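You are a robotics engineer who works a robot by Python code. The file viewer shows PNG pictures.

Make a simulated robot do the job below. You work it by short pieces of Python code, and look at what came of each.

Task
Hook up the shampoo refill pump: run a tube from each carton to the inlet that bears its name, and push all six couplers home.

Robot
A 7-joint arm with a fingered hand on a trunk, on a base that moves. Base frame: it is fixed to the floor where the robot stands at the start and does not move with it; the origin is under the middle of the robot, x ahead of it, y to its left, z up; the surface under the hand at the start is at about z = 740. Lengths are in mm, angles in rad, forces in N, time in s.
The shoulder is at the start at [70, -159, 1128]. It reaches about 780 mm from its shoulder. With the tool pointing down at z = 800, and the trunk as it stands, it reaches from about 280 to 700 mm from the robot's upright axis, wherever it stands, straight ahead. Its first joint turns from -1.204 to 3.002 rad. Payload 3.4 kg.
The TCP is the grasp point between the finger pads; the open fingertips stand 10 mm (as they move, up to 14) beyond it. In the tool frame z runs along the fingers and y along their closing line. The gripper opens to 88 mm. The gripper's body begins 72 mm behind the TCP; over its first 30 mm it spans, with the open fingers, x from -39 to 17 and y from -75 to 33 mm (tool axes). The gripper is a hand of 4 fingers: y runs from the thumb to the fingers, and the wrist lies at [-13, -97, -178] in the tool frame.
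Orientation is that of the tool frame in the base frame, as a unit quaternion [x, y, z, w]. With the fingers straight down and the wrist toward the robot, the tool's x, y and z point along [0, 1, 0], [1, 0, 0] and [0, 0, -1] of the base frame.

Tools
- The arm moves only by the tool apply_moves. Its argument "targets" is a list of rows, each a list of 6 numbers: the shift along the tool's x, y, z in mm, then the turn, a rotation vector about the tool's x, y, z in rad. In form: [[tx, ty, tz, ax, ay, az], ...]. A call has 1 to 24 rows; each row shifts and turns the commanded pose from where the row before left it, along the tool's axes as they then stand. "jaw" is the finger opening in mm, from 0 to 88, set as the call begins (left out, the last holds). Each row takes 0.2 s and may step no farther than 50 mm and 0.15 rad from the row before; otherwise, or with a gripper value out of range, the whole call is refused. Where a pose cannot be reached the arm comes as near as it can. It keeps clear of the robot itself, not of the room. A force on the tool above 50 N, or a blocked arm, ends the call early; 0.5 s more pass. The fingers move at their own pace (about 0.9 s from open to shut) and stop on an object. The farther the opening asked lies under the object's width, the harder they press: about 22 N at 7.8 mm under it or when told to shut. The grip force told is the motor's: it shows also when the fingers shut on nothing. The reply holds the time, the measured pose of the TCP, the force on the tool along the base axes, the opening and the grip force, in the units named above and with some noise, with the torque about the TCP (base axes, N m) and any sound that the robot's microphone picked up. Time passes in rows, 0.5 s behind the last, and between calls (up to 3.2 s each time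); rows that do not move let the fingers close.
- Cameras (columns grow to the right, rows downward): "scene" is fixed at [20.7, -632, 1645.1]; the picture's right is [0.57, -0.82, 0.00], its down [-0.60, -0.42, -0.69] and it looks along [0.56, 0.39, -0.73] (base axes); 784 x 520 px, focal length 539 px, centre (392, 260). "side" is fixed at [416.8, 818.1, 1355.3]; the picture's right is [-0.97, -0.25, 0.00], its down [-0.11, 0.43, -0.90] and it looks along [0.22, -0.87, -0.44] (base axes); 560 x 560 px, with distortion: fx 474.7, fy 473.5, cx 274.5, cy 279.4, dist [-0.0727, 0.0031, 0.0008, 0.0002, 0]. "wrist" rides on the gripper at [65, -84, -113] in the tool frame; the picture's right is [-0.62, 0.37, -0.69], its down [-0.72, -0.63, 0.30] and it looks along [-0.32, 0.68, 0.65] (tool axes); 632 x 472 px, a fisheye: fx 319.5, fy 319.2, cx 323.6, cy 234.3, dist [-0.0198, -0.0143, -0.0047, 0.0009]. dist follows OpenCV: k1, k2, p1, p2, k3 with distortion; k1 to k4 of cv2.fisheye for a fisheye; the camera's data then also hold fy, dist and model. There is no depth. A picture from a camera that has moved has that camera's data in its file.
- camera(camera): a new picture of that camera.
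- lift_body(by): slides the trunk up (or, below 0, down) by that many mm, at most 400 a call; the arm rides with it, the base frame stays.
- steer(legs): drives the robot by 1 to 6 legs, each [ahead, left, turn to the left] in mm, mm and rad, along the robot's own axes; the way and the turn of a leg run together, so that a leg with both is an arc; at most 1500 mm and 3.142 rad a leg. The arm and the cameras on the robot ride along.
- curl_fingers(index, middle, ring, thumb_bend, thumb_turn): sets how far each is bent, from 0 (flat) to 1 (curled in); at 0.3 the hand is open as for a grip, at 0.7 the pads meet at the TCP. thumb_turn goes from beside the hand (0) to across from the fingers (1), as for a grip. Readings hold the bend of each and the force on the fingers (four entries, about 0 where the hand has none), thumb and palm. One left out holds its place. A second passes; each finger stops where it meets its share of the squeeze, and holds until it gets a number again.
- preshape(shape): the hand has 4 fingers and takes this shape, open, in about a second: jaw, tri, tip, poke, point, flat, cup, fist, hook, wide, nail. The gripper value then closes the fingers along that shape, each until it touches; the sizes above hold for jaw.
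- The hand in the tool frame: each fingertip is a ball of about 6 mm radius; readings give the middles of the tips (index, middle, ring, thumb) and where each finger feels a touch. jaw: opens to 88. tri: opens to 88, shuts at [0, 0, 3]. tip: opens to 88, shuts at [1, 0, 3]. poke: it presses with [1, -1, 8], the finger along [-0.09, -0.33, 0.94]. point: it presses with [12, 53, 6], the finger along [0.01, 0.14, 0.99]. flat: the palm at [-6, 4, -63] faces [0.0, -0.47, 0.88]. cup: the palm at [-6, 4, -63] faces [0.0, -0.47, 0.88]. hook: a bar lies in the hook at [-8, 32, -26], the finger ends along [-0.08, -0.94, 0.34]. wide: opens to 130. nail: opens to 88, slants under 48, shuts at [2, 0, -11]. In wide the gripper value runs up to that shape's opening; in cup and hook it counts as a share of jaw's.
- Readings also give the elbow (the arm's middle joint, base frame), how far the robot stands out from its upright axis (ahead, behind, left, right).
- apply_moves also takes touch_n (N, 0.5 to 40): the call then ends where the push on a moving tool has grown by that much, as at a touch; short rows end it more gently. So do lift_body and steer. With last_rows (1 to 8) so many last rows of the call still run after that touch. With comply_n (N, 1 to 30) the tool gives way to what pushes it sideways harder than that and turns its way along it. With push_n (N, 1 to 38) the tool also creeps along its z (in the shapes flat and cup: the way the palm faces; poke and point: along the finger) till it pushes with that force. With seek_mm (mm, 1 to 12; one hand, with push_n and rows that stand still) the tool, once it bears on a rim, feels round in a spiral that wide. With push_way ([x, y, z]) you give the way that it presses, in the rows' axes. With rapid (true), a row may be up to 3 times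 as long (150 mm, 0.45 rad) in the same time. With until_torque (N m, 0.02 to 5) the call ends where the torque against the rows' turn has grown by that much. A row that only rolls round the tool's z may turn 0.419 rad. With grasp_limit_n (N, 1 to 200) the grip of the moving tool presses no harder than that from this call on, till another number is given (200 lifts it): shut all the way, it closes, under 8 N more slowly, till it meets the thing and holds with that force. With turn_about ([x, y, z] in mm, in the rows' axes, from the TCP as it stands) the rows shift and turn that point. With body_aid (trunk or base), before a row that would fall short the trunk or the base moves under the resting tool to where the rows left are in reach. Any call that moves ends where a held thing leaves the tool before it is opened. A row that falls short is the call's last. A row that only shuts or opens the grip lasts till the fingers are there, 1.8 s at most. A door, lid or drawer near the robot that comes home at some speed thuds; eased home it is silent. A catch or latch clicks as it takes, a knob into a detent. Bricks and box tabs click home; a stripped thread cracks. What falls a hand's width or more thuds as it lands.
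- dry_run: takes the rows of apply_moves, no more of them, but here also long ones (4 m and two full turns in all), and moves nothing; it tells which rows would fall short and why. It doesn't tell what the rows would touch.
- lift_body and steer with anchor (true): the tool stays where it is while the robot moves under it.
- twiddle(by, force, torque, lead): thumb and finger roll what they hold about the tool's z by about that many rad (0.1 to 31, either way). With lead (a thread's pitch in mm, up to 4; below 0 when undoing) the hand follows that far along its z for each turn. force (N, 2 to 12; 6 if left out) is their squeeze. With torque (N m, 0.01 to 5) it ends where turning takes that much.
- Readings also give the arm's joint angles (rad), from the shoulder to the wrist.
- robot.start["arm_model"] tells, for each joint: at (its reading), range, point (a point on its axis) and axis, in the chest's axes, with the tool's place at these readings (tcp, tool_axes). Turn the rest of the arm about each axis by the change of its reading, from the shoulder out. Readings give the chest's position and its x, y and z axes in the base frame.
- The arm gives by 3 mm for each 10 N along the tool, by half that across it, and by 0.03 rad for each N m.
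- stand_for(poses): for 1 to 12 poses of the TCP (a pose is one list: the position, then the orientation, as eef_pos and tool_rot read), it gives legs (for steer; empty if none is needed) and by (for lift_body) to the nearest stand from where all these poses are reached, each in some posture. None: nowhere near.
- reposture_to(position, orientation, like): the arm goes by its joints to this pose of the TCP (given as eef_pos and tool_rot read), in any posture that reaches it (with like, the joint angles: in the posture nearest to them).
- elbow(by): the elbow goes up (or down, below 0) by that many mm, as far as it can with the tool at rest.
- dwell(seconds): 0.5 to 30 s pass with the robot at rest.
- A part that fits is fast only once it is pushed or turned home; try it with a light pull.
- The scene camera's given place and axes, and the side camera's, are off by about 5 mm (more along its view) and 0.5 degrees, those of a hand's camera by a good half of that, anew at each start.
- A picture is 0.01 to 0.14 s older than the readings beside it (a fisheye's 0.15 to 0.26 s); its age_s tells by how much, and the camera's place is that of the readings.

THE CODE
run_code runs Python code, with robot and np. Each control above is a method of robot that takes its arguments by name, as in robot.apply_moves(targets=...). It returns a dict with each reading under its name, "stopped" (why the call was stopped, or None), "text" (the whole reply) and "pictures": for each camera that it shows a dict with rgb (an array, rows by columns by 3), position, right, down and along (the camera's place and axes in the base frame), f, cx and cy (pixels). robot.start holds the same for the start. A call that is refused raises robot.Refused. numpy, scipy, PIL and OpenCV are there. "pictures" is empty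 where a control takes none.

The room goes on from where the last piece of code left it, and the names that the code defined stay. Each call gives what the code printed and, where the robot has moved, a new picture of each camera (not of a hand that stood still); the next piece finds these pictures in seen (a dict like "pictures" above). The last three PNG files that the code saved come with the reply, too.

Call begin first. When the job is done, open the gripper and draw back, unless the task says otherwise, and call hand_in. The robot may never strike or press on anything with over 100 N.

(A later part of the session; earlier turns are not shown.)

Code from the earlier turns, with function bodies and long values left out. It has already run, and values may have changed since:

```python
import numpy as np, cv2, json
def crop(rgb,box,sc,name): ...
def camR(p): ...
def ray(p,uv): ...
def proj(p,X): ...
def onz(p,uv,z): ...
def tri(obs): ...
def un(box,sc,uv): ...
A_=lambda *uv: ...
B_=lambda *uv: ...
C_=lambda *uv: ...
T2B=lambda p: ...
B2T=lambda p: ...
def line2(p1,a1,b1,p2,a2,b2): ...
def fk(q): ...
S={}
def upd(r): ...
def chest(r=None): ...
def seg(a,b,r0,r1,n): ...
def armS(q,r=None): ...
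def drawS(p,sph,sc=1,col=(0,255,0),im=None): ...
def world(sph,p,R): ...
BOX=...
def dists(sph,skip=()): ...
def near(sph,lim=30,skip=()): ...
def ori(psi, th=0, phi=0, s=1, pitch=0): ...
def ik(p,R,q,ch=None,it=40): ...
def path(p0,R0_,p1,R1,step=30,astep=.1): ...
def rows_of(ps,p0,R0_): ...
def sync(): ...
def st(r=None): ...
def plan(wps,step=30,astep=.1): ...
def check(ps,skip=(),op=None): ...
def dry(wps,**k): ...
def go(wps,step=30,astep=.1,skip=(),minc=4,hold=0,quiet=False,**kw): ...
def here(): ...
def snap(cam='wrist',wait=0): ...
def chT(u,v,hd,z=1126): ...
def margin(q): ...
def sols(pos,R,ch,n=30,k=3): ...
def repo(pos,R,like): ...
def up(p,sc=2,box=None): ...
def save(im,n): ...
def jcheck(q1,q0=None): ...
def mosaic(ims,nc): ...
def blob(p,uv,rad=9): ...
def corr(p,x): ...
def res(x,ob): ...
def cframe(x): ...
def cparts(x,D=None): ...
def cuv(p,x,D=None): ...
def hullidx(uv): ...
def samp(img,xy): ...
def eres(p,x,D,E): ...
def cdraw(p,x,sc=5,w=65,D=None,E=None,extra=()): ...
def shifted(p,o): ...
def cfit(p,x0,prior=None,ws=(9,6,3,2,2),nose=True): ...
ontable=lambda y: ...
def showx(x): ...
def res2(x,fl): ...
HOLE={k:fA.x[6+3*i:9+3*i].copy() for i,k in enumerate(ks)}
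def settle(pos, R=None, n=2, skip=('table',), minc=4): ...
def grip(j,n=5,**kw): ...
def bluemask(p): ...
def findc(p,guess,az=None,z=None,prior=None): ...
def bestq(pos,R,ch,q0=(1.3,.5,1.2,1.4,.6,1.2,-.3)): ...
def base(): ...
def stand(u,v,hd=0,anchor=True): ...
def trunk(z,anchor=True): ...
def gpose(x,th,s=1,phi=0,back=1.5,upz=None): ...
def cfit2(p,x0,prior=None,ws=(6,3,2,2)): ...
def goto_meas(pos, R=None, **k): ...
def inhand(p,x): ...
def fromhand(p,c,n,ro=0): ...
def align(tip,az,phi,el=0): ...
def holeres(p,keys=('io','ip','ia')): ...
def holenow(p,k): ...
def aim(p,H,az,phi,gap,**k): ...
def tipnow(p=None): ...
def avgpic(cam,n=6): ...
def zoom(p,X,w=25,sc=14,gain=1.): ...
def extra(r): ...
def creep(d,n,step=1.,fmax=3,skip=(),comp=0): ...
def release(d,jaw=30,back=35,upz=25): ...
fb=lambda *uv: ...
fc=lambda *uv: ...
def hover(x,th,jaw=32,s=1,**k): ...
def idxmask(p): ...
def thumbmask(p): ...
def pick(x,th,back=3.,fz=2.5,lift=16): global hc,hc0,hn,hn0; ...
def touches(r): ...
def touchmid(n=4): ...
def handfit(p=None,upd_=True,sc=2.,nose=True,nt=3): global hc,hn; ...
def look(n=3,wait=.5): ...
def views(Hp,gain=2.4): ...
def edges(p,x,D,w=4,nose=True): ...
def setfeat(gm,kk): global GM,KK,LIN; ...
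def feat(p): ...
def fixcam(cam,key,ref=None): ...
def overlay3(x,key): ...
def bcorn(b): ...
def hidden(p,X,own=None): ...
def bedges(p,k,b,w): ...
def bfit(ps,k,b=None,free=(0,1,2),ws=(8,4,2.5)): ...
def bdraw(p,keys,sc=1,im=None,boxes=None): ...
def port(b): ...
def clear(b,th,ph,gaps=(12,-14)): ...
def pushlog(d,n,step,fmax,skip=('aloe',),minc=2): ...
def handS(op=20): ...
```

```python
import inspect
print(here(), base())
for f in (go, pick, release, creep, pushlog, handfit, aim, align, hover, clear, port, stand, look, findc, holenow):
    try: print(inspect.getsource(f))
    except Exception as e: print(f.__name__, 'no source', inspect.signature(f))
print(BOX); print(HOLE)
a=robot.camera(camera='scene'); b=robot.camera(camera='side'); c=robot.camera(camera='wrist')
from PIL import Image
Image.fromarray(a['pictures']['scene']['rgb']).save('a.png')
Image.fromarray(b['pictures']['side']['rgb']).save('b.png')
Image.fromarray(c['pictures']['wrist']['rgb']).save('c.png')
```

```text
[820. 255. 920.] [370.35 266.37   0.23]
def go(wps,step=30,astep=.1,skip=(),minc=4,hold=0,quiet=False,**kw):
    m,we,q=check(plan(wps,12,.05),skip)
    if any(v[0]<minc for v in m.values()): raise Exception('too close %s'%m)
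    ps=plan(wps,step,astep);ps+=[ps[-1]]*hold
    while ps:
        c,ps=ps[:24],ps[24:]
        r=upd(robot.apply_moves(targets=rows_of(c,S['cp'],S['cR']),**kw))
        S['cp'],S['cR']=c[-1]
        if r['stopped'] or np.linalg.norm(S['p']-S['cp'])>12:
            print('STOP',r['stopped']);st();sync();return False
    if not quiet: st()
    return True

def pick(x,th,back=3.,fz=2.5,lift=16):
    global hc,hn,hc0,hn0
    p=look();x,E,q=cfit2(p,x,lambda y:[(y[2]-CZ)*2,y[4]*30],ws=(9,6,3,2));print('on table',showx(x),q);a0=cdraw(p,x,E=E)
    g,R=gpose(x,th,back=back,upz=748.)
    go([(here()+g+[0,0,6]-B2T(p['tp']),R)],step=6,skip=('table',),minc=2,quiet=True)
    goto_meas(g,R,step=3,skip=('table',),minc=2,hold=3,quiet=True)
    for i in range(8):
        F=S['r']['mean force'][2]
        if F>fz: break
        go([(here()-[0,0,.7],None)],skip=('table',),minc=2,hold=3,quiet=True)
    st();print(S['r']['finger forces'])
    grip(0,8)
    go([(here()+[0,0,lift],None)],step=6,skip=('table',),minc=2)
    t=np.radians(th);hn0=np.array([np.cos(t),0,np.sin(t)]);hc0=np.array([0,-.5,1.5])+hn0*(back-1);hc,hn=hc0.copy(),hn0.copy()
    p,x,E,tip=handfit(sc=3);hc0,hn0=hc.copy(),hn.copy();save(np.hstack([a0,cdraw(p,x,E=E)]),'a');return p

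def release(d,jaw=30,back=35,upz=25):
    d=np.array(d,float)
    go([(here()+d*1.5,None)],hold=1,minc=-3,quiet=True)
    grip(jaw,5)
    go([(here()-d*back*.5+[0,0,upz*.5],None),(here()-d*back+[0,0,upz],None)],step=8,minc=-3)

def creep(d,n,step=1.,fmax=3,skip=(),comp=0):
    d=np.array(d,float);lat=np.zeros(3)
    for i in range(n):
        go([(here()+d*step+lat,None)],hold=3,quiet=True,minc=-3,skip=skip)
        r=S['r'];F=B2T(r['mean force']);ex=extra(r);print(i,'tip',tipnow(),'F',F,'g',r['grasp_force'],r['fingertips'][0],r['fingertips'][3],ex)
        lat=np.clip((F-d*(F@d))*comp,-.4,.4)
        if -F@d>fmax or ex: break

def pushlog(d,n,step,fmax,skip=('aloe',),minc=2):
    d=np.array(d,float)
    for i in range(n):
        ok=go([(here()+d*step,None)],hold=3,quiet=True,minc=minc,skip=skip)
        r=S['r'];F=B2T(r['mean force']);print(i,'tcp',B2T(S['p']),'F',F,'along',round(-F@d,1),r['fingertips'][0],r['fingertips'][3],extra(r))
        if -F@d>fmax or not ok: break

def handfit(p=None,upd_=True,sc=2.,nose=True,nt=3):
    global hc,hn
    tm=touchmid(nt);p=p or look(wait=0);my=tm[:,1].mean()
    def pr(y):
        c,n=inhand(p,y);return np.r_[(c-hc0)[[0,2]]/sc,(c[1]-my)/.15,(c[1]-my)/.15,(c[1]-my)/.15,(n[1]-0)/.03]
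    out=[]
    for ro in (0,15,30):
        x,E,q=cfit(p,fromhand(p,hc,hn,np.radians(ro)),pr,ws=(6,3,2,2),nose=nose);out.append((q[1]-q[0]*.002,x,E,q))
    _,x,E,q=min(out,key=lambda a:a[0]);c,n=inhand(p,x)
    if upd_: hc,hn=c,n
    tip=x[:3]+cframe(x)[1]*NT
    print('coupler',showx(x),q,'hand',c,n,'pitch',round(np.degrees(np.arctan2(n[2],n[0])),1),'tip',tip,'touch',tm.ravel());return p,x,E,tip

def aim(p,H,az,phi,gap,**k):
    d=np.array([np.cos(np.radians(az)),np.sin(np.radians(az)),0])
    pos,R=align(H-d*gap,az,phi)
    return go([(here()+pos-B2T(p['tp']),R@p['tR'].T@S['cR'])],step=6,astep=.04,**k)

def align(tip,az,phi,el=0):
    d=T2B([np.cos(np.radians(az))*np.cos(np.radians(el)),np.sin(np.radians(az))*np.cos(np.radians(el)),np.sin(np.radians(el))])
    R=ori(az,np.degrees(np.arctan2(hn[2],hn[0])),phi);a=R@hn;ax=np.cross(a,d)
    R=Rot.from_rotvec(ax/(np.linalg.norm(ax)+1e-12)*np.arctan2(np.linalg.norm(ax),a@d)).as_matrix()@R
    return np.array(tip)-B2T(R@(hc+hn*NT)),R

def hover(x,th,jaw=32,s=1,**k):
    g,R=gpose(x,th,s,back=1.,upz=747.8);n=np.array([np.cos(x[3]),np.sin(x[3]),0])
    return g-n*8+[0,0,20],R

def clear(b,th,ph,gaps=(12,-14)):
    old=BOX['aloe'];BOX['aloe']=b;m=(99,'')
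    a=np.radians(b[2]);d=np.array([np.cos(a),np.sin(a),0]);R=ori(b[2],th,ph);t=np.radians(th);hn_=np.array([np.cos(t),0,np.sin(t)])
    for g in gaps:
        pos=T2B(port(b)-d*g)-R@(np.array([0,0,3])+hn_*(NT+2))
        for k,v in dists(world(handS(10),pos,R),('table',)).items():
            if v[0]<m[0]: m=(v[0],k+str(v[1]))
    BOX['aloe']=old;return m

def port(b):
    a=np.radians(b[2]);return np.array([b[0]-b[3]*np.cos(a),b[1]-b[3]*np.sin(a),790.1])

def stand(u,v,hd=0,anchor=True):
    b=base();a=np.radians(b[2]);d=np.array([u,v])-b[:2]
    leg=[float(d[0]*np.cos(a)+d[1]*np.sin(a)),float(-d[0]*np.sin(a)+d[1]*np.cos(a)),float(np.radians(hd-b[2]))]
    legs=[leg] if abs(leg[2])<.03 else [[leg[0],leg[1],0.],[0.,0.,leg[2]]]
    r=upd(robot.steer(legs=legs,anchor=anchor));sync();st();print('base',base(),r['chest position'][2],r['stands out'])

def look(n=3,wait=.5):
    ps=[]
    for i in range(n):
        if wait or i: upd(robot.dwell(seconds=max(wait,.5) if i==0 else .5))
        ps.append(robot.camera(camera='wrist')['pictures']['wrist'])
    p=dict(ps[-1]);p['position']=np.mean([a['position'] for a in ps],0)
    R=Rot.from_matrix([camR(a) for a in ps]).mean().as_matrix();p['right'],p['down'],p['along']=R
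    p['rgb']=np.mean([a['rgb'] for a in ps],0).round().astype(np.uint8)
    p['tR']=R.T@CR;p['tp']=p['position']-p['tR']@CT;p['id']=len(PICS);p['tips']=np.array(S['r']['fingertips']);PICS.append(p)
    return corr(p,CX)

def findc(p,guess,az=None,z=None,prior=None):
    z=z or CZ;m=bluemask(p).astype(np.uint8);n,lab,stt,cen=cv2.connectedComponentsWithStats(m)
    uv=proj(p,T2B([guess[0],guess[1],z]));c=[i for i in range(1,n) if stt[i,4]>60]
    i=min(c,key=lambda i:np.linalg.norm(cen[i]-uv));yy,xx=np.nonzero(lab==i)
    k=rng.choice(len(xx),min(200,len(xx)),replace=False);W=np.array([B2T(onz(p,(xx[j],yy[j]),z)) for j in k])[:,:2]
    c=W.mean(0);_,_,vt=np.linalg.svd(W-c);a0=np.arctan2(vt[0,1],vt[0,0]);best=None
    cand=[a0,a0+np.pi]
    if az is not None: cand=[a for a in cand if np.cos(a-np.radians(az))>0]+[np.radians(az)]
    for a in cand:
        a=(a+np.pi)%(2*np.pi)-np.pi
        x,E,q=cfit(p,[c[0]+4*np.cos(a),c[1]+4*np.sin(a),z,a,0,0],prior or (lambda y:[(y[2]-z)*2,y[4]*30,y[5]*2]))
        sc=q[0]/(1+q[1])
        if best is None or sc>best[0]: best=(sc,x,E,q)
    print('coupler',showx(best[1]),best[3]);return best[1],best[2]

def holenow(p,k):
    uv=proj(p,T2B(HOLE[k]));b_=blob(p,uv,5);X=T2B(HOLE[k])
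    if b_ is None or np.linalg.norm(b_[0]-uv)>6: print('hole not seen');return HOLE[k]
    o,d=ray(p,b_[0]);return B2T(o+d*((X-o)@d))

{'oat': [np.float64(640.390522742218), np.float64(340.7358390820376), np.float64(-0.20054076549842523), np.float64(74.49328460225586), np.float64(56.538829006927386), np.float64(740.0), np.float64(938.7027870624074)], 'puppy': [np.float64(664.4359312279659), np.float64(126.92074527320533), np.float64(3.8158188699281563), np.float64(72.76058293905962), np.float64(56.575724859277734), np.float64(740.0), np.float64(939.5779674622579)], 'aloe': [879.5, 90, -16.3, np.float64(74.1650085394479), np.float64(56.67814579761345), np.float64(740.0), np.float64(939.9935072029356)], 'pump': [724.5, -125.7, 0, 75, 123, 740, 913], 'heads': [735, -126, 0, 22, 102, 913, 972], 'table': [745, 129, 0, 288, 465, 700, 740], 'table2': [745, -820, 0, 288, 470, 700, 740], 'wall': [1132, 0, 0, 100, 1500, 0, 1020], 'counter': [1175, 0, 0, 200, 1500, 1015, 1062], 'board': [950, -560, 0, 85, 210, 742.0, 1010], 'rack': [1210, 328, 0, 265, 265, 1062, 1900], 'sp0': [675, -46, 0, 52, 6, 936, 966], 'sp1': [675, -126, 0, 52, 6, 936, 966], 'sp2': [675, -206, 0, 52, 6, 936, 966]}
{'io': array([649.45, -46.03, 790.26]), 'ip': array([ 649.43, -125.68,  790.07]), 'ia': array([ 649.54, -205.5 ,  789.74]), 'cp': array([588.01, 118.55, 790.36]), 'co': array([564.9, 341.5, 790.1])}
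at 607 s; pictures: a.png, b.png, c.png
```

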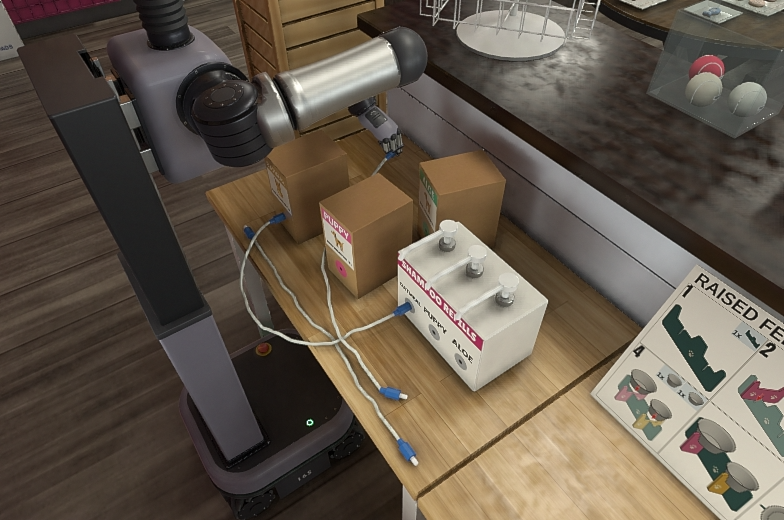

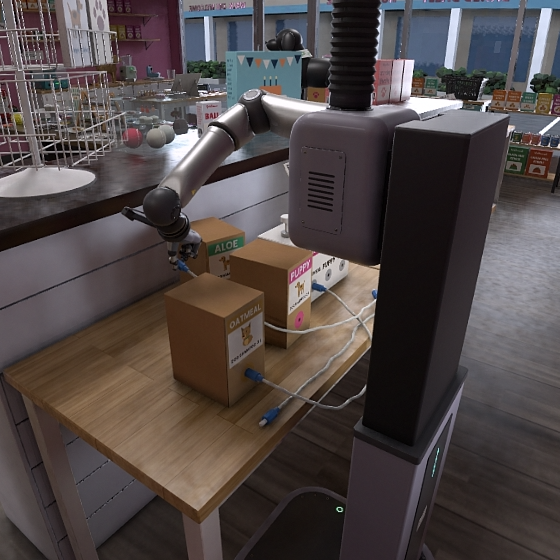

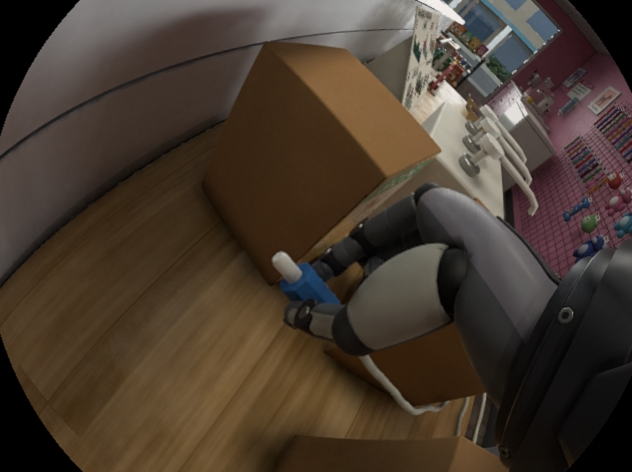

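```python
ok=go([((868,248,810),ori(-5,5))],skip=('table',),step=20)
ok=go([((888,245,760),ori(-5,3))],skip=('table',),step=10)
p=look();save(p['rgb'],'a');print(S['r']['text'])
```

```text
T [868.98 248.26 809.5 ] err [ 0.98  0.26 -0.5 ] aerr [ 0.31 -0.01  0.13] F [-0.89  0.09  0.2 ] op 10.9 g 21.4 q [ 1.42 -0.02  0.98  1.09  1.43  1.56 -0.25] ['touch: [[0.9, 7.4, 2.8], -, -, [-0.4, -9.7, 1.5]]']
T [888.27 246.18 760.  ] err [0.27 1.18 0.  ] aerr [-0.22 -0.2   0.  ] F [ 0.87 -0.31 -1.4 ] op 10.9 g 22.3 q [ 1.22 -0.17  0.94  0.63  1.42  1.49 -0.48] ['touch: [[1.5, 6.8, 2.8], -, -, [0.0, -10.7, 1.9]]']
time_s: 612.5
eef_pos: [917.8, -85.5, 760.0]
tool_rot: [0.974, -0.223, 0.028, 0.008]
ft_force: [-0.3, -0.2, -0.4]
mean force: [0.09, -0.13, -0.16]
torque: [-0.03, 0.0, 0.02]
opening: 10.9
grasp_force: 22.4
shape: tip
bend: [0.67, 1.0, 1.0, 0.63, 1.0]
finger forces: [20.1, 0.0, 0.0, 0.0, 19.9, 0.0]
fingertips: [[1.1, 10.6, 2.9], [-7.5, -2.5, -50.0], [-22.1, -3.7, -54.8], [0.8, -14.8, 1.5]]
touch: [[1.3, 7.5, 3.0], -, -, [0.1, -10.4, 1.6]]
joint angles: [1.222, -0.169, 0.941, 0.637, 1.414, 1.491, -0.478]
elbow: [709.7, -78.8, 1096.2]
trunk travel left (down, up): [-830.0, 10.0]
robot x, y, heading: [440.8, 117.5, -0.359]
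stands out: [605.0, 248.0, 240.0, 264.0]
chest position: [443.2, 118.7, 1206.2]
chest axes: [[0.9364, -0.351, -0.0009], [0.351, 0.9364, 0.0004], [0.0007, -0.0007, 1.0]]
at 612 s; pictures: scene, wrist, side, a.png
```

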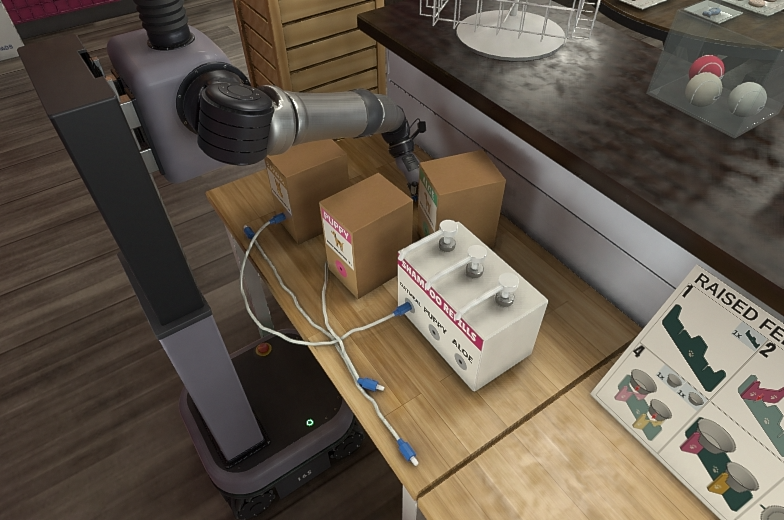

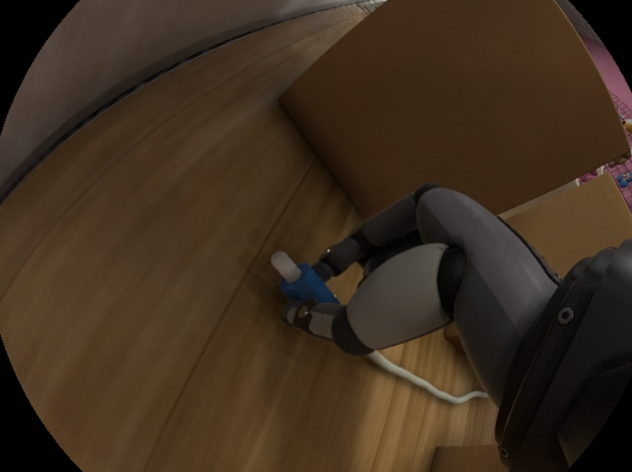

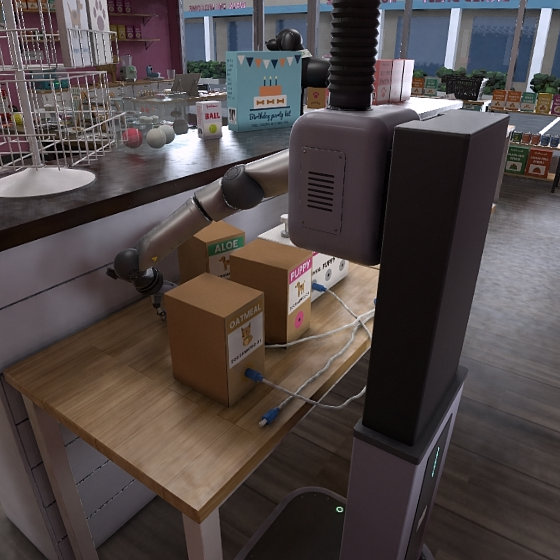

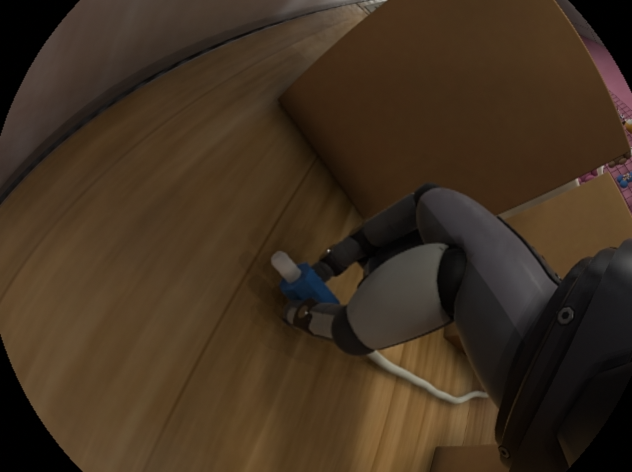

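```python
go([((888,245,750.5),None)],skip=('table',),step=3,hold=3)
print(S['r']['mean force'])
grip(32,5)
go([((884,245,775),ori(-5,12))],skip=('table',),step=8)
p=look();x,E=findc(p,(888,245),-5);save(cdraw(p,x,E=E),'a');xCl=x.copy()
```

```text
T [890.45 245.51 751.2 ] err [2.45 0.51 0.7 ] aerr [-0.21 -0.32  0.  ] F [ 1.35 -0.15  2.63] op 10.7 g 22.4 q [ 1.18 -0.2   0.93  0.54  1.41  1.47 -0.52] ['touch: [[1.3, 8.8, 3.1], -, -, [0.3, -10.3, 2.2]]']
[1.21, -0.62, 2.63]
T [889.13 245.33 749.9 ] err [ 1.13  0.33 -0.6 ] aerr [-0.04  0.17  0.01] F [0.18 0.13 1.34] op 33.7 g 0.1 q [ 1.18 -0.2   0.94  0.55  1.41  1.47 -0.52] ['touch: [[2.3, 24.8, 10.5], -, -, -]']
  tips [[-0.5, 23.5, 2.8], [-6.5, -2.5, -39.5], [-21.5, -5.6, -47.4], [0.7, -22.9, 2.0]] [1.5, 0.0, 0.1, 0.1, 0.1, 0.0]
T [884.54 246.15 775.3 ] err [0.54 1.15 0.3 ] aerr [0.01 0.11 0.13] F [ 0.16 -0.69  0.3 ] op 32.4 g 0.1 q [ 1.33 -0.08  0.9   0.96  1.34  1.47 -0.18] 
coupler [888.01 243.02 748.18  -0.07   0.75   2.92] (102, 0.19)
at 619 s; pictures: scene, wrist, side, a.png
```

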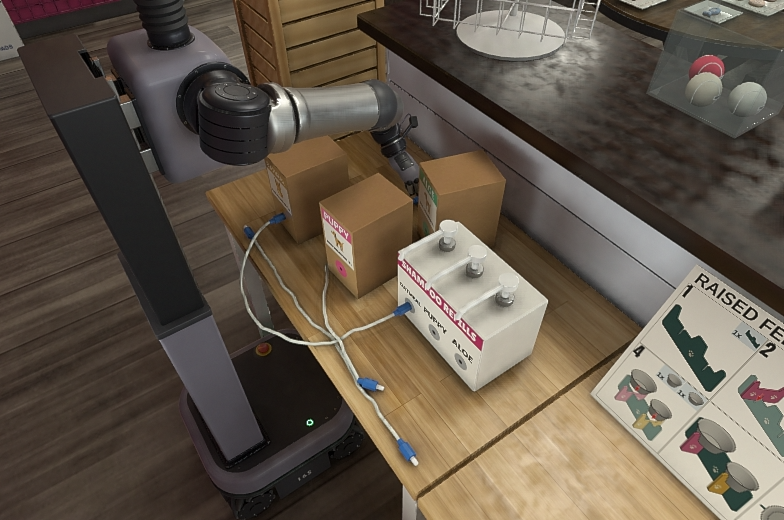

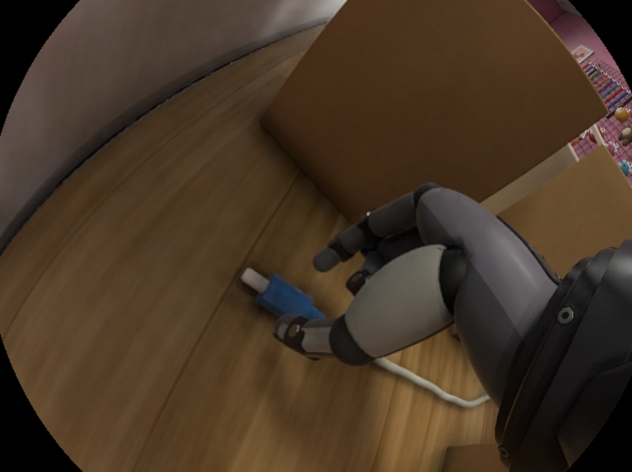

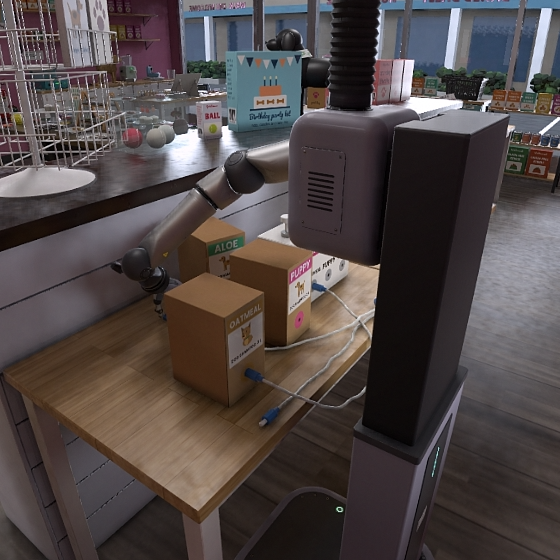

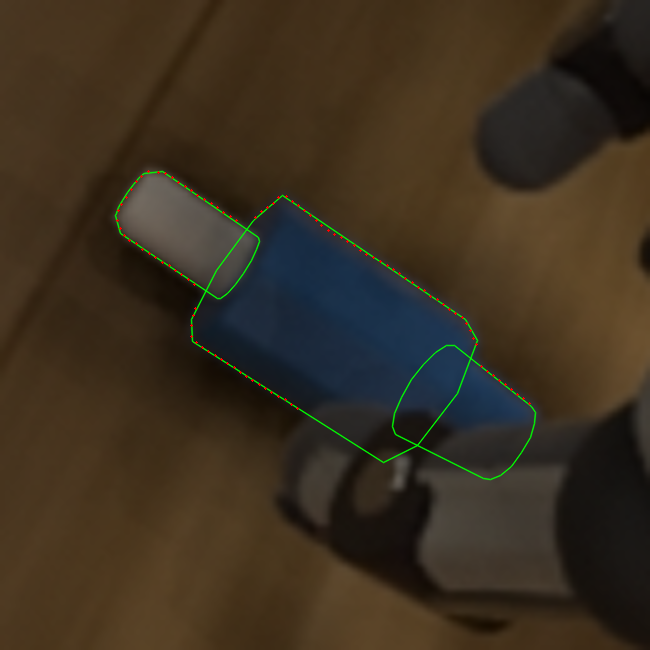

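```python
H0=handS(0);print(len(H0));print(np.round(H0[[0,1,2,8,26,27,28]],1))
def facept(b,lat,z):
    a=np.radians(b[2]);d=np.array([np.cos(a),np.sin(a),0]);l=np.array([-np.sin(a),np.cos(a),0])
    return np.array([b[0],b[1],z])-d*b[3]+l*lat,d
res=[]
b=BOX['aloe']
tipidx=[0,1,26,27]
rest=np.array([i for i in range(len(H0)) if i not in (0,1,2,26,27,28)])
for lat in (25,35,45):
  for z in (800,820):
    fp,d=facept(b,lat,z)
    for az in range(-70,21,10):
      for th in range(10,56,5):
        for ph in range(-45,31,7):
            R=ori(az,th,ph);pos=T2B(fp-d*6.5)-R@np.array([1,0,3.])
            W=world(H0,pos,R);dd=dists(W[rest],('table',));m=min((v[0],k,v[1]) for k,v in dd.items())
            res.append((m[0],lat,z,az,th,ph,m[1],int(rest[m[2]]),dd['puppy'][0],dd['aloe'][0]))
for lat in (25,35,45):
  for z in (800,820):
    print(*sorted([r for r in res if r[1]==lat and r[2]==z],reverse=True)[:4],sep='\n')
```

```text
58
[[  0.   11.    3.    6. ]
 [  1.5  15.4  -5.2   6.5]
 [  3.   19.8 -13.5   7. ]
 [  9.   20.  -66.    9. ]
 [  0.  -11.    2.4   6.5]
 [  0.5 -15.5  -7.    7.1]
 [  1.  -20.  -16.3   7.8]]
(8.9, 25, 800, -20, 30, -31, 'aloe', 3, 10.8, 8.9)
(8.6, 25, 800, -20, 30, -38, 'aloe', 3, 13.3, 8.6)
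(8.5, 25, 800, -30, 40, -38, 'aloe', 29, 11.0, 8.5)
(8.5, 25, 800, -30, 40, -45, 'aloe', 29, 13.6, 8.5)
(8.9, 25, 820, -20, 30, -31, 'aloe', 3, 10.8, 8.9)
(8.6, 25, 820, -20, 30, -38, 'aloe', 3, 13.3, 8.6)
(8.5, 25, 820, -30, 40, -38, 'aloe', 29, 11.0, 8.5)
(8.5, 25, 820, -30, 40, -45, 'aloe', 29, 13.6, 8.5)
(13.3, 35, 800, -30, 40, -38, 'aloe', 3, 14.4, 13.3)
(12.7, 35, 800, -40, 55, -45, 'puppy', 21, 12.7, 13.1)
(12.3, 35, 800, -30, 40, -45, 'aloe', 3, 17.2, 12.3)
(12.3, 35, 800, -40, 50, -38, 'aloe', 29, 14.6, 12.3)
(13.3, 35, 820, -30, 40, -38, 'aloe', 3, 14.4, 13.3)
(12.7, 35, 820, -40, 55, -45, 'puppy', 21, 12.7, 13.1)
(12.3, 35, 820, -30, 40, -45, 'aloe', 3, 17.2, 12.3)
(12.3, 35, 820, -40, 50, -38, 'aloe', 29, 14.6, 12.3)
(19.1, 45, 800, -50, 55, -31, 'aloe', 29, 24.0, 19.1)
(18.9, 45, 800, -50, 55, -24, 'aloe', 29, 22.2, 18.9)
(18.9, 45, 800, -50, 55, -38, 'aloe', 3, 26.1, 18.9)
(18.5, 45, 800, -50, 50, -31, 'aloe', 29, 27.1, 18.5)
(19.1, 45, 820, -50, 55, -31, 'aloe', 29, 24.0, 19.1)
(18.9, 45, 820, -50, 55, -24, 'aloe', 29, 22.2, 18.9)
(18.9, 45, 820, -50, 55, -38, 'aloe', 3, 26.1, 18.9)
(18.5, 45, 820, -50, 50, -31, 'aloe', 29, 27.1, 18.5)
at 619 s; pictures: none, as the robot has not moved
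```

```python
Rp=ori(-30,38,-35);fp,d=facept(BOX['aloe'],38,802)
pc=fp-d*6.5-B2T(Rp@np.array([1,0,3.]));print(pc,d)
wp=[((865,245,815),ori(-15,25,-15)),((815,205,815),Rp),(pc-d*8+[0,30,0],Rp),(pc-d*8,Rp)]
dry(wp,skip=('table',))
dry(wp+[(pc+d*40,Rp)],skip=('table','aloe'))
```

```text
[810.96 151.3  803.43] [ 0.96 -0.28  0.  ]
({'oat': (-14.6, 69), 'aloe': (4.8, 26), 'puppy': (9.0, 21)}, 0.009, array([ 1.22, -0.27,  0.48,  0.9 ,  1.55,  1.95,  0.29]))
would fall short: row 4 (row 4: the arm would meet the robot's body; short by 11.0 mm and 0.07 rad; another posture of the arm reaches the last pose; with body_aid the robot looks for a place from which the rows are in reach)
fingertips at the last pose, as now bent (base frame): [[792.0, -156.0, 813.0], [801.0, -108.0, 822.0], [792.0, -95.0, 818.0], [821.0, -132.0, 788.0]]
({'oat': (-14.6, 69), 'puppy': (9.0, 21)}, 0.009, array([ 1.13, -0.3 ,  0.42,  0.59,  1.48,  1.9 ,  0.05]))
would fall short: row 4 (row 4: the arm would meet the robot's body; short by 11.0 mm and 0.07 rad; another posture of the arm reaches the last pose; with body_aid the robot looks for a place from which the rows are in reach)
fingertips at the last pose, as now bent (base frame): [[830.0, -185.0, 813.0], [839.0, -137.0, 822.0], [830.0, -124.0, 818.0], [859.0, -161.0, 788.0]]
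at 619 s; pictures: scene, wrist, side
```

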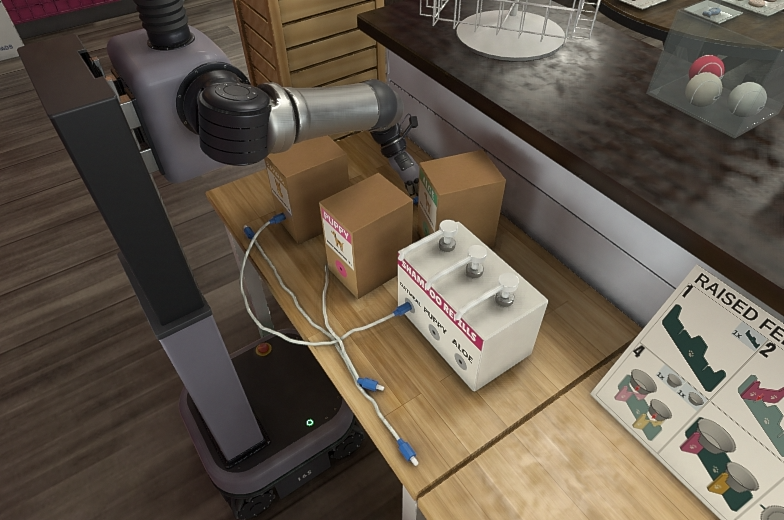

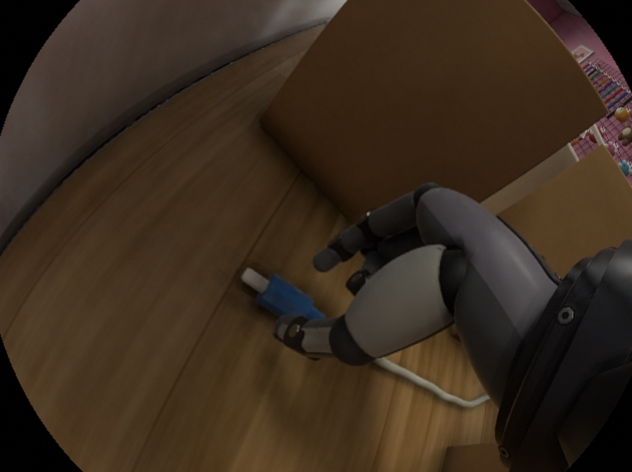

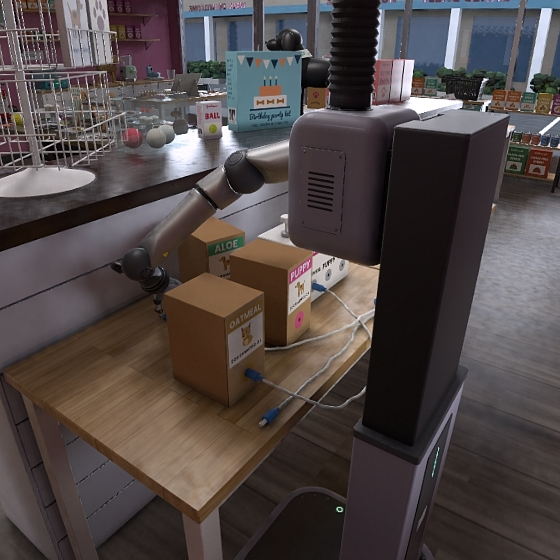

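```python
res=[];q0=np.array(S['r']['joint angles'])
for lat in (38,45):
    z=810
    fp,d=facept(b,lat,z)
    for az in range(-70,11,10):
      for th in range(15,56,5):
        for ph in range(-35,21,7):
            R=ori(az,th,ph);pos=T2B(fp-d*6.5)-R@np.array([1,0,3.])
            W=world(H0,pos,R);dd=dists(W[rest],('table',));m=min((v[0],k,v[1]) for k,v in dd.items())
            if m[0]<5: continue
            q,e=ik(pos,R,q0);da=dists(armS(q),('table',));ma=min((v[0],k,v[1]) for k,v in da.items())
            res.append((min(m[0],ma[0]-5),lat,z,az,th,ph,m[1],int(rest[m[2]]),m[0],ma,np.round(q,2).tolist(),round(float(e),2)))
for lat in (38,45):
    print(*sorted([r for r in res if r[1]==lat],reverse=True)[:14],sep='\n')
print(robot.start['arm_model'])
```

```text
(12.9, 38, 810, -30, 35, -21, 'puppy', 45, 12.9, (19.7, 'oat', 12), [1.33, -0.04, 0.77, 1.2, 1.37, 1.89, 0.45], 0.0)
(12.3, 38, 810, -40, 45, -21, 'puppy', 45, 12.6, (17.3, 'oat', 12), [1.24, -0.11, 0.75, 1.02, 1.39, 1.97, 0.56], 0.0)
(12.2, 38, 810, -40, 40, -28, 'aloe', 29, 12.2, (19.0, 'oat', 11), [1.21, -0.17, 0.71, 0.85, 1.45, 2.01, 0.36], 0.0)
(11.7, 38, 810, -40, 35, -35, 'aloe', 29, 11.7, (17.8, 'oat', 11), [1.16, -0.3, 0.48, 0.61, 1.66, 2.01, 0.13], 0.0)
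(11.5, 38, 810, -40, 40, -21, 'aloe', 29, 11.5, (27.4, 'oat', 12), [1.26, -0.08, 0.79, 1.02, 1.42, 1.95, 0.5], 0.0)
(11.4, 38, 810, -30, 30, -21, 'aloe', 3, 11.4, (31.9, 'oat', 12), [1.34, -0.01, 0.8, 1.19, 1.41, 1.89, 0.38], 0.0)
(11.3, 38, 810, -50, 50, -21, 'aloe', 29, 11.3, (17.0, 'oat', 11), [1.17, -0.2, 0.7, 0.76, 1.48, 2.01, 0.55], 0.0)
(11.2, 38, 810, -50, 55, -7, 'aloe', 29, 11.2, (19.3, 'oat', 12), [1.24, -0.08, 0.8, 1.04, 1.38, 1.93, 0.88], 0.0)
(11.1, 38, 810, -40, 35, -28, 'aloe', 29, 11.1, (30.0, 'oat', 11), [1.22, -0.15, 0.75, 0.84, 1.47, 2.01, 0.3], 0.0)
(10.7, 38, 810, -50, 50, -14, 'aloe', 29, 10.7, (26.1, 'oat', 11), [1.22, -0.11, 0.8, 0.94, 1.42, 1.97, 0.7], 0.0)
(10.7, 38, 810, -50, 45, -28, 'aloe', 29, 10.9, (15.7, 'oat', 10), [1.12, -0.31, 0.49, 0.54, 1.67, 2.01, 0.31], 0.0)
(10.6, 38, 810, -30, 35, -28, 'aloe', 3, 12.6, (15.6, 'oat', 12), [1.27, -0.1, 0.73, 1.06, 1.38, 1.97, 0.35], 0.0)
(10.6, 38, 810, -40, 40, -14, 'aloe', 29, 10.6, (30.0, 'oat', 12), [1.32, -0.01, 0.82, 1.17, 1.41, 1.88, 0.61], 0.0)
(10.5, 38, 810, -30, 30, -28, 'aloe', 3, 10.5, (26.8, 'oat', 12), [1.28, -0.09, 0.76, 1.04, 1.42, 1.96, 0.27], 0.0)
(17.1, 45, 810, -40, 40, -21, 'aloe', 3, 17.1, (28.1, 'oat', 12), [1.25, -0.11, 0.79, 0.99, 1.42, 1.96, 0.48], 0.0)
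(17.1, 45, 810, -50, 50, -14, 'aloe', 29, 17.1, (24.0, 'oat', 11), [1.21, -0.13, 0.8, 0.89, 1.42, 1.97, 0.69], 0.0)
(17.0, 45, 810, -50, 45, -21, 'aloe', 29, 17.0, (26.7, 'oat', 11), [1.18, -0.19, 0.76, 0.73, 1.48, 2.01, 0.48], 0.0)
(16.1, 45, 810, -50, 50, -7, 'aloe', 29, 16.1, (28.7, 'oat', 12), [1.26, -0.06, 0.84, 1.05, 1.41, 1.91, 0.82], 0.0)
(16.0, 45, 810, -50, 45, -14, 'aloe', 29, 16.0, (36.6, 'oat', 11), [1.24, -0.1, 0.84, 0.93, 1.45, 1.95, 0.64], 0.0)
(16.0, 45, 810, -50, 40, -21, 'aloe', 29, 16.0, (37.8, 'oat', 11), [1.19, -0.15, 0.83, 0.75, 1.49, 2.01, 0.44], 0.0)
(15.7, 45, 810, -70, 55, -21, 'aloe', 29, 15.7, (29.1, 'oat', 10), [1.16, -0.4, 0.07, 0.46, 2.27, 1.95, 0.53], 0.08)
(15.6, 45, 810, -40, 40, -14, 'puppy', 45, 15.6, (30.1, 'oat', 12), [1.31, -0.03, 0.82, 1.14, 1.41, 1.89, 0.6], 0.0)
(15.6, 45, 810, -60, 55, -7, 'aloe', 29, 15.6, (29.5, 'oat', 11), [1.17, -0.15, 0.84, 0.76, 1.45, 1.98, 0.82], 0.0)
(15.6, 45, 810, -60, 40, -28, 'aloe', 29, 15.6, (23.8, 'oat', 10), [1.07, -0.4, -0.08, 0.24, 2.34, 2.01, 0.14], 0.08)
(15.5, 45, 810, -60, 50, -14, 'aloe', 29, 15.5, (33.1, 'oat', 11), [1.14, -0.2, 0.81, 0.61, 1.5, 2.01, 0.62], 0.0)
(15.4, 45, 810, -70, 50, -28, 'aloe', 29, 15.4, (30.7, 'puppy', 10), [1.07, -0.4, -0.66, 0.38, 2.86, 2.01, 0.22], 0.3)
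(15.3, 45, 810, -40, 35, -14, 'aloe', 29, 15.3, (41.9, 'oat', 12), [1.33, -0.01, 0.85, 1.14, 1.45, 1.87, 0.54], 0.0)
(15.3, 45, 810, -50, 40, -28, 'aloe', 3, 16.3, (20.3, 'oat', 10), [1.11, -0.33, 0.48, 0.44, 1.73, 2.01, 0.21], 0.0)
{'at': [2.9051, -0.14294, 0.02199, 1.74585, 0.15219, -0.51225, -0.00873], 'range': [[-1.15192, 2.96706], [-0.40143, 2.56563], [-2.56563, 2.56563], [0.03491, 2.51327], [-2.86234, 2.86234], [-2.00713, 2.00713], [-3.00197, 3.00197]], 'point': [[69.5, -91.4, 0.4], [69.5, -158.0, 0.4], [88.9, -146.0, 81.2], [162.0, -117.4, 262.8], [259.0, -113.6, 251.2], [441.1, -114.3, 171.6], [474.3, -114.3, 127.6]], 'axis': [[0.0, -1.0, 0.0007], [0.9723, -0.0002, -0.2338], [0.2314, 0.1431, 0.9623], [-0.0547, 0.9895, -0.134], [0.9162, -0.0036, -0.4008], [-0.0061, -1.0, -0.005], [0.6022, 0.0003, -0.7984]], 'slides': [False, False, False, False, False, False, False], 'tcp': [538.1, -101.6, -6.2], 'tool_axes': [[-0.0009, 1.0, -0.0003], [1.0, 0.0009, 0.0005], [0.0005, -0.0003, -1.0]]}
at 619 s; pictures: none, as the robot has not moved
```

```python
for (az,th,ph,lat) in ((-30,30,-14,42),(-35,35,-14,42),(-30,33,-20,40)):
    Rp=ori(az,th,ph);fp,d=facept(BOX['aloe'],lat,808)
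    pc=fp-d*6.5-B2T(Rp@np.array([1,0,3.]));print('==',az,th,ph,pc,d)
    wp=[((865,240,815),ori(-15,22,-8)),((820,205,815),Rp),(pc-d*6+[0,25,0],Rp),(pc-d*6,Rp)]
    dry(wp,skip=('table',))
    dry(wp+[(pc+d*40,Rp)],skip=('table','aloe'))
```

```text
== -30 30 -14 [812.07 154.57 810.04] [ 0.96 -0.28  0.  ]
({'aloe': (4.2, 26), 'puppy': (9.6, 45), 'oat': (26.5, 54)}, 0.001, array([1.38, 0.05, 0.83, 1.32, 1.4 , 1.81, 0.48]))
every row is in reach
fingertips at the last pose, as now bent (base frame): [[794.0, -156.0, 811.0], [801.0, -114.0, 837.0], [793.0, -100.0, 836.0], [827.0, -128.0, 801.0]]
({'puppy': (9.6, 45), 'oat': (26.5, 54)}, 0.001, array([1.37, 0.02, 0.81, 1.13, 1.37, 1.76, 0.32]))
every row is in reach
fingertips at the last pose, as now bent (base frame): [[830.0, -184.0, 811.0], [838.0, -142.0, 837.0], [830.0, -128.0, 836.0], [864.0, -155.0, 801.0]]
== -35 35 -14 [812.05 154.78 809.83] [ 0.96 -0.28  0.  ]
({'aloe': (2.5, 26), 'puppy': (8.5, 45), 'oat': (26.2, 70)}, 0.001, array([1.35, 0.01, 0.82, 1.25, 1.41, 1.84, 0.56]))
every row is in reach
fingertips at the last pose, as now bent (base frame): [[793.0, -154.0, 811.0], [802.0, -112.0, 835.0], [795.0, -97.0, 833.0], [829.0, -129.0, 801.0]]
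({'puppy': (8.5, 45), 'oat': (26.2, 70)}, 0.001, array([ 1.33, -0.02,  0.81,  1.05,  1.38,  1.8 ,  0.39]))
every row is in reach
fingertips at the last pose, as now bent (base frame): [[829.0, -182.0, 811.0], [839.0, -140.0, 835.0], [832.0, -125.0, 833.0], [865.0, -157.0, 801.0]]
== -30 33 -20 [811.5  152.85 809.85] [ 0.96 -0.28  0.  ]
({'aloe': (3.0, 26), 'oat': (18.2, 70), 'puppy': (9.2, 45)}, 0.001, array([ 1.33, -0.02,  0.78,  1.22,  1.39,  1.88,  0.45]))
every row is in reach
fingertips at the last pose, as now bent (base frame): [[793.0, -157.0, 814.0], [801.0, -113.0, 835.0], [793.0, -99.0, 833.0], [826.0, -130.0, 799.0]]
({'oat': (18.2, 70), 'puppy': (9.2, 45)}, 0.001, array([ 1.32, -0.05,  0.76,  1.02,  1.36,  1.83,  0.28]))
every row is in reach
fingertips at the last pose, as now bent (base frame): [[830.0, -185.0, 814.0], [838.0, -141.0, 835.0], [830.0, -127.0, 833.0], [862.0, -157.0, 799.0]]
at 619 s; pictures: scene, wrist, side
```

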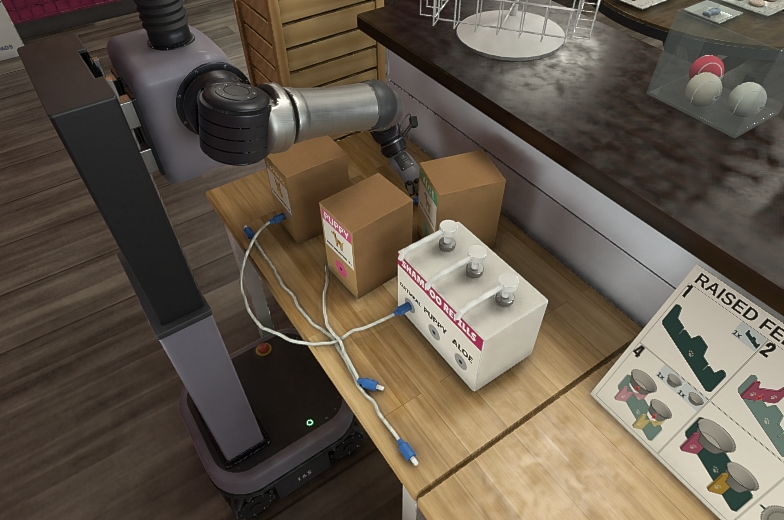

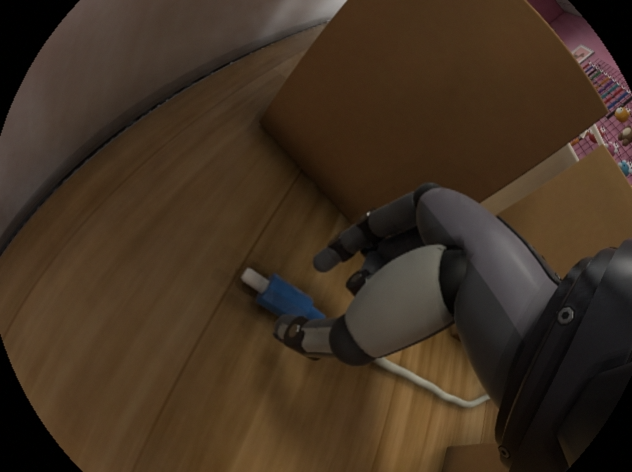

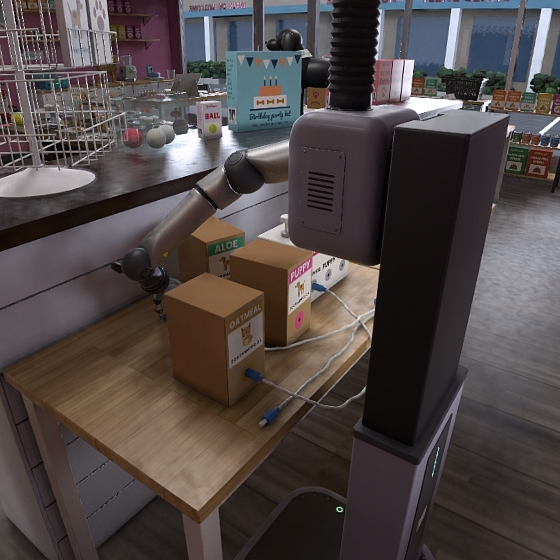

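```python
Rp=ori(-30,30,-14);fp,d=facept(BOX['aloe'],40,808)
pc=fp-d*6.5-B2T(Rp@np.array([1,0,3.]))
go([((865,240,815),ori(-15,22,-8))],skip=('table',),step=15)
grip(0,6)
go([((820,205,815),Rp)],skip=('table',),step=15)
p0=look()
go([(pc-d*6+[0,25,0],Rp),(pc-d*6,Rp)],skip=('table',),step=8)
p1=look()
BOX['aloe']=bfit([p0,p1],'aloe');print(bfit([p0,p1],'puppy'))
save(np.hstack([bdraw(p0,['aloe','puppy']),bdraw(p1,['aloe','puppy'])]),'a')
```

```text
T [863.39 240.15 813.  ] err [-1.61  0.15 -2.  ] aerr [-0.   -0.47 -0.06] F [-0.79  0.66 -0.5 ] op 32.4 g 0.1 q [ 1.38 -0.13  0.88  1.05  1.35  1.68  0.11] 
T [863.33 240.02 812.9 ] err [-1.67  0.02 -2.1 ] aerr [-0.   -0.47 -0.06] F [0.02 0.03 0.03] op 0.0 g 22.0 q [ 1.38 -0.13  0.88  1.05  1.35  1.68  0.11] 
  tips [[4.5, -15.0, -4.1], [-6.3, -1.2, -44.9], [-20.4, -4.7, -54.2], [-3.1, 11.0, -5.0]] [0.0, 0.1, 0.1, 0.0, 0.0, 0.0]
T [819.96 203.54 812.6 ] err [-0.04 -1.46 -2.4 ] aerr [ 0.07 -0.42 -0.06] F [-0.08 -0.35 -0.2 ] op 0.0 g 21.8 q [ 1.33 -0.11  0.86  1.1   1.42  1.85  0.4 ] 
T [805.82 154.31 810.9 ] err [ 0.07 -0.03  0.86] aerr [ 0.15 -0.41  0.07] F [-0.61 -0.66  0.8 ] op 0.0 g 22.1 q [1.42 0.01 0.75 1.32 1.46 1.75 0.49] 
aloe [879.85  88.76 -16.04  74.17  56.68 740.   939.99] 46 0.5
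puppy [665.08 124.54   3.98  72.76  56.58 740.   939.58] 67 0.77
[np.float64(665.0812767925103), np.float64(124.53696591303877), np.float64(3.975555990047605), np.float64(72.76058293905962), np.float64(56.575724859277734), np.float64(740.0), np.float64(939.5779674622579)]
at 630 s; pictures: scene, wrist, side, a.png
```

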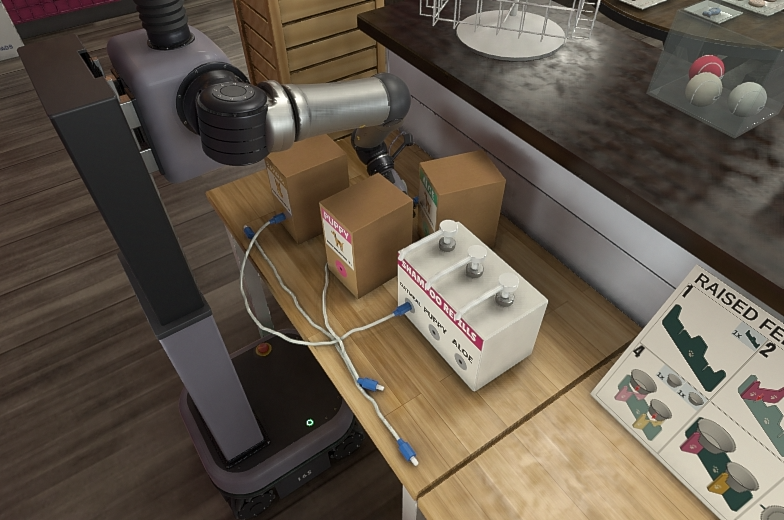

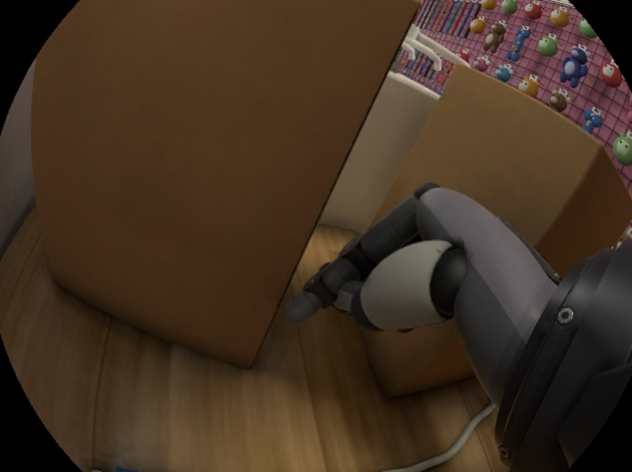

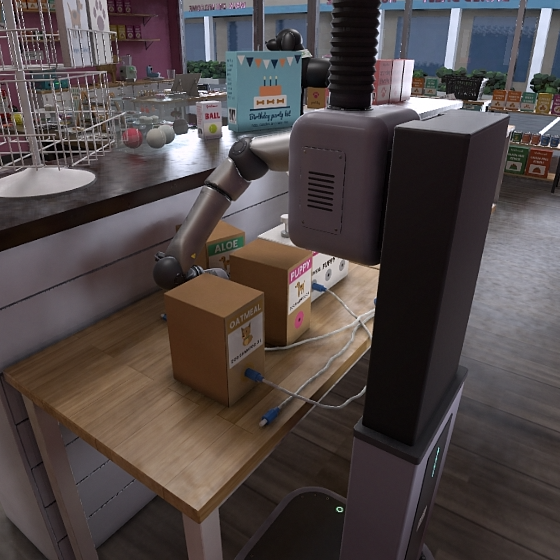

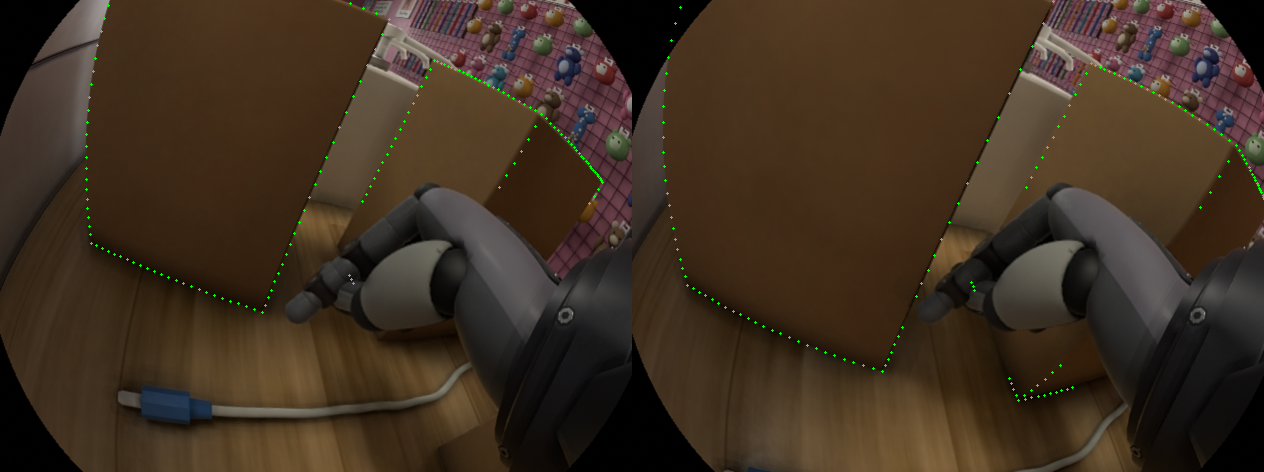

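```python
go([(here()-d*3+[0,12,0],None)],skip=('table',),step=6)
grip(14,6);grip(3,6)
print(S['r']['fingertips'])
T=np.array(S['r']['fingertips']);W=np.array([B2T(S['p']+S['cR']@t) for t in T])
b=BOX['aloe'];fp0,d=facept(b,0,808);l=np.array([-d[1],d[0],0])
print('depth to face, lateral, z',np.c_[(fp0-W)@d,(W-fp0)@l,W[:,2]])
```

```text
T [802.79 165.67 809.4 ] err [-0.08 -1.51 -0.64] aerr [ 0.07 -0.42 -0.06] F [-0.37 -0.14 -0.2 ] op 0.0 g 21.9 q [ 1.41 -0.02  0.76  1.3   1.48  1.77  0.5 ] 
T [802.88 165.71 809.6 ] err [ 0.01 -1.47 -0.44] aerr [ 0.07 -0.42 -0.06] F [-0.08 -0.03  0.13] op 14.7 g 0.1 q [ 1.41 -0.02  0.77  1.3   1.48  1.77  0.5 ] 
  tips [[1.2, 12.4, 2.7], [-8.4, -2.9, -39.9], [-21.1, -6.2, -46.8], [0.4, -12.9, 2.5]] [0.0, 0.0, 0.1, 0.0, 0.0, 0.0]
T [802.88 165.71 809.6 ] err [ 0.01 -1.47 -0.44] aerr [ 0.07 -0.42 -0.06] F [ 0.06 -0.13  0.02] op 2.7 g 0.0 q [ 1.41 -0.02  0.77  1.3   1.48  1.77  0.5 ] 
  tips [[1.8, 6.2, 3.1], [-8.4, -2.9, -39.9], [-20.6, -6.4, -46.0], [-0.1, -7.6, 2.9]] [0.1, 0.0, 0.0, 0.0, 0.0, 0.0]
[[1.8, 6.2, 3.1], [-8.4, -2.9, -39.9], [-20.6, -6.4, -46.0], [-0.1, -7.6, 2.9]]
depth to face, lateral, z [[ 19.6   45.68 809.37]
 [ 45.04  69.11 838.35]
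 [ 57.48  75.5  836.71]
 [ 18.11  58.91 805.28]]
at 635 s; pictures: scene, wrist, side
```

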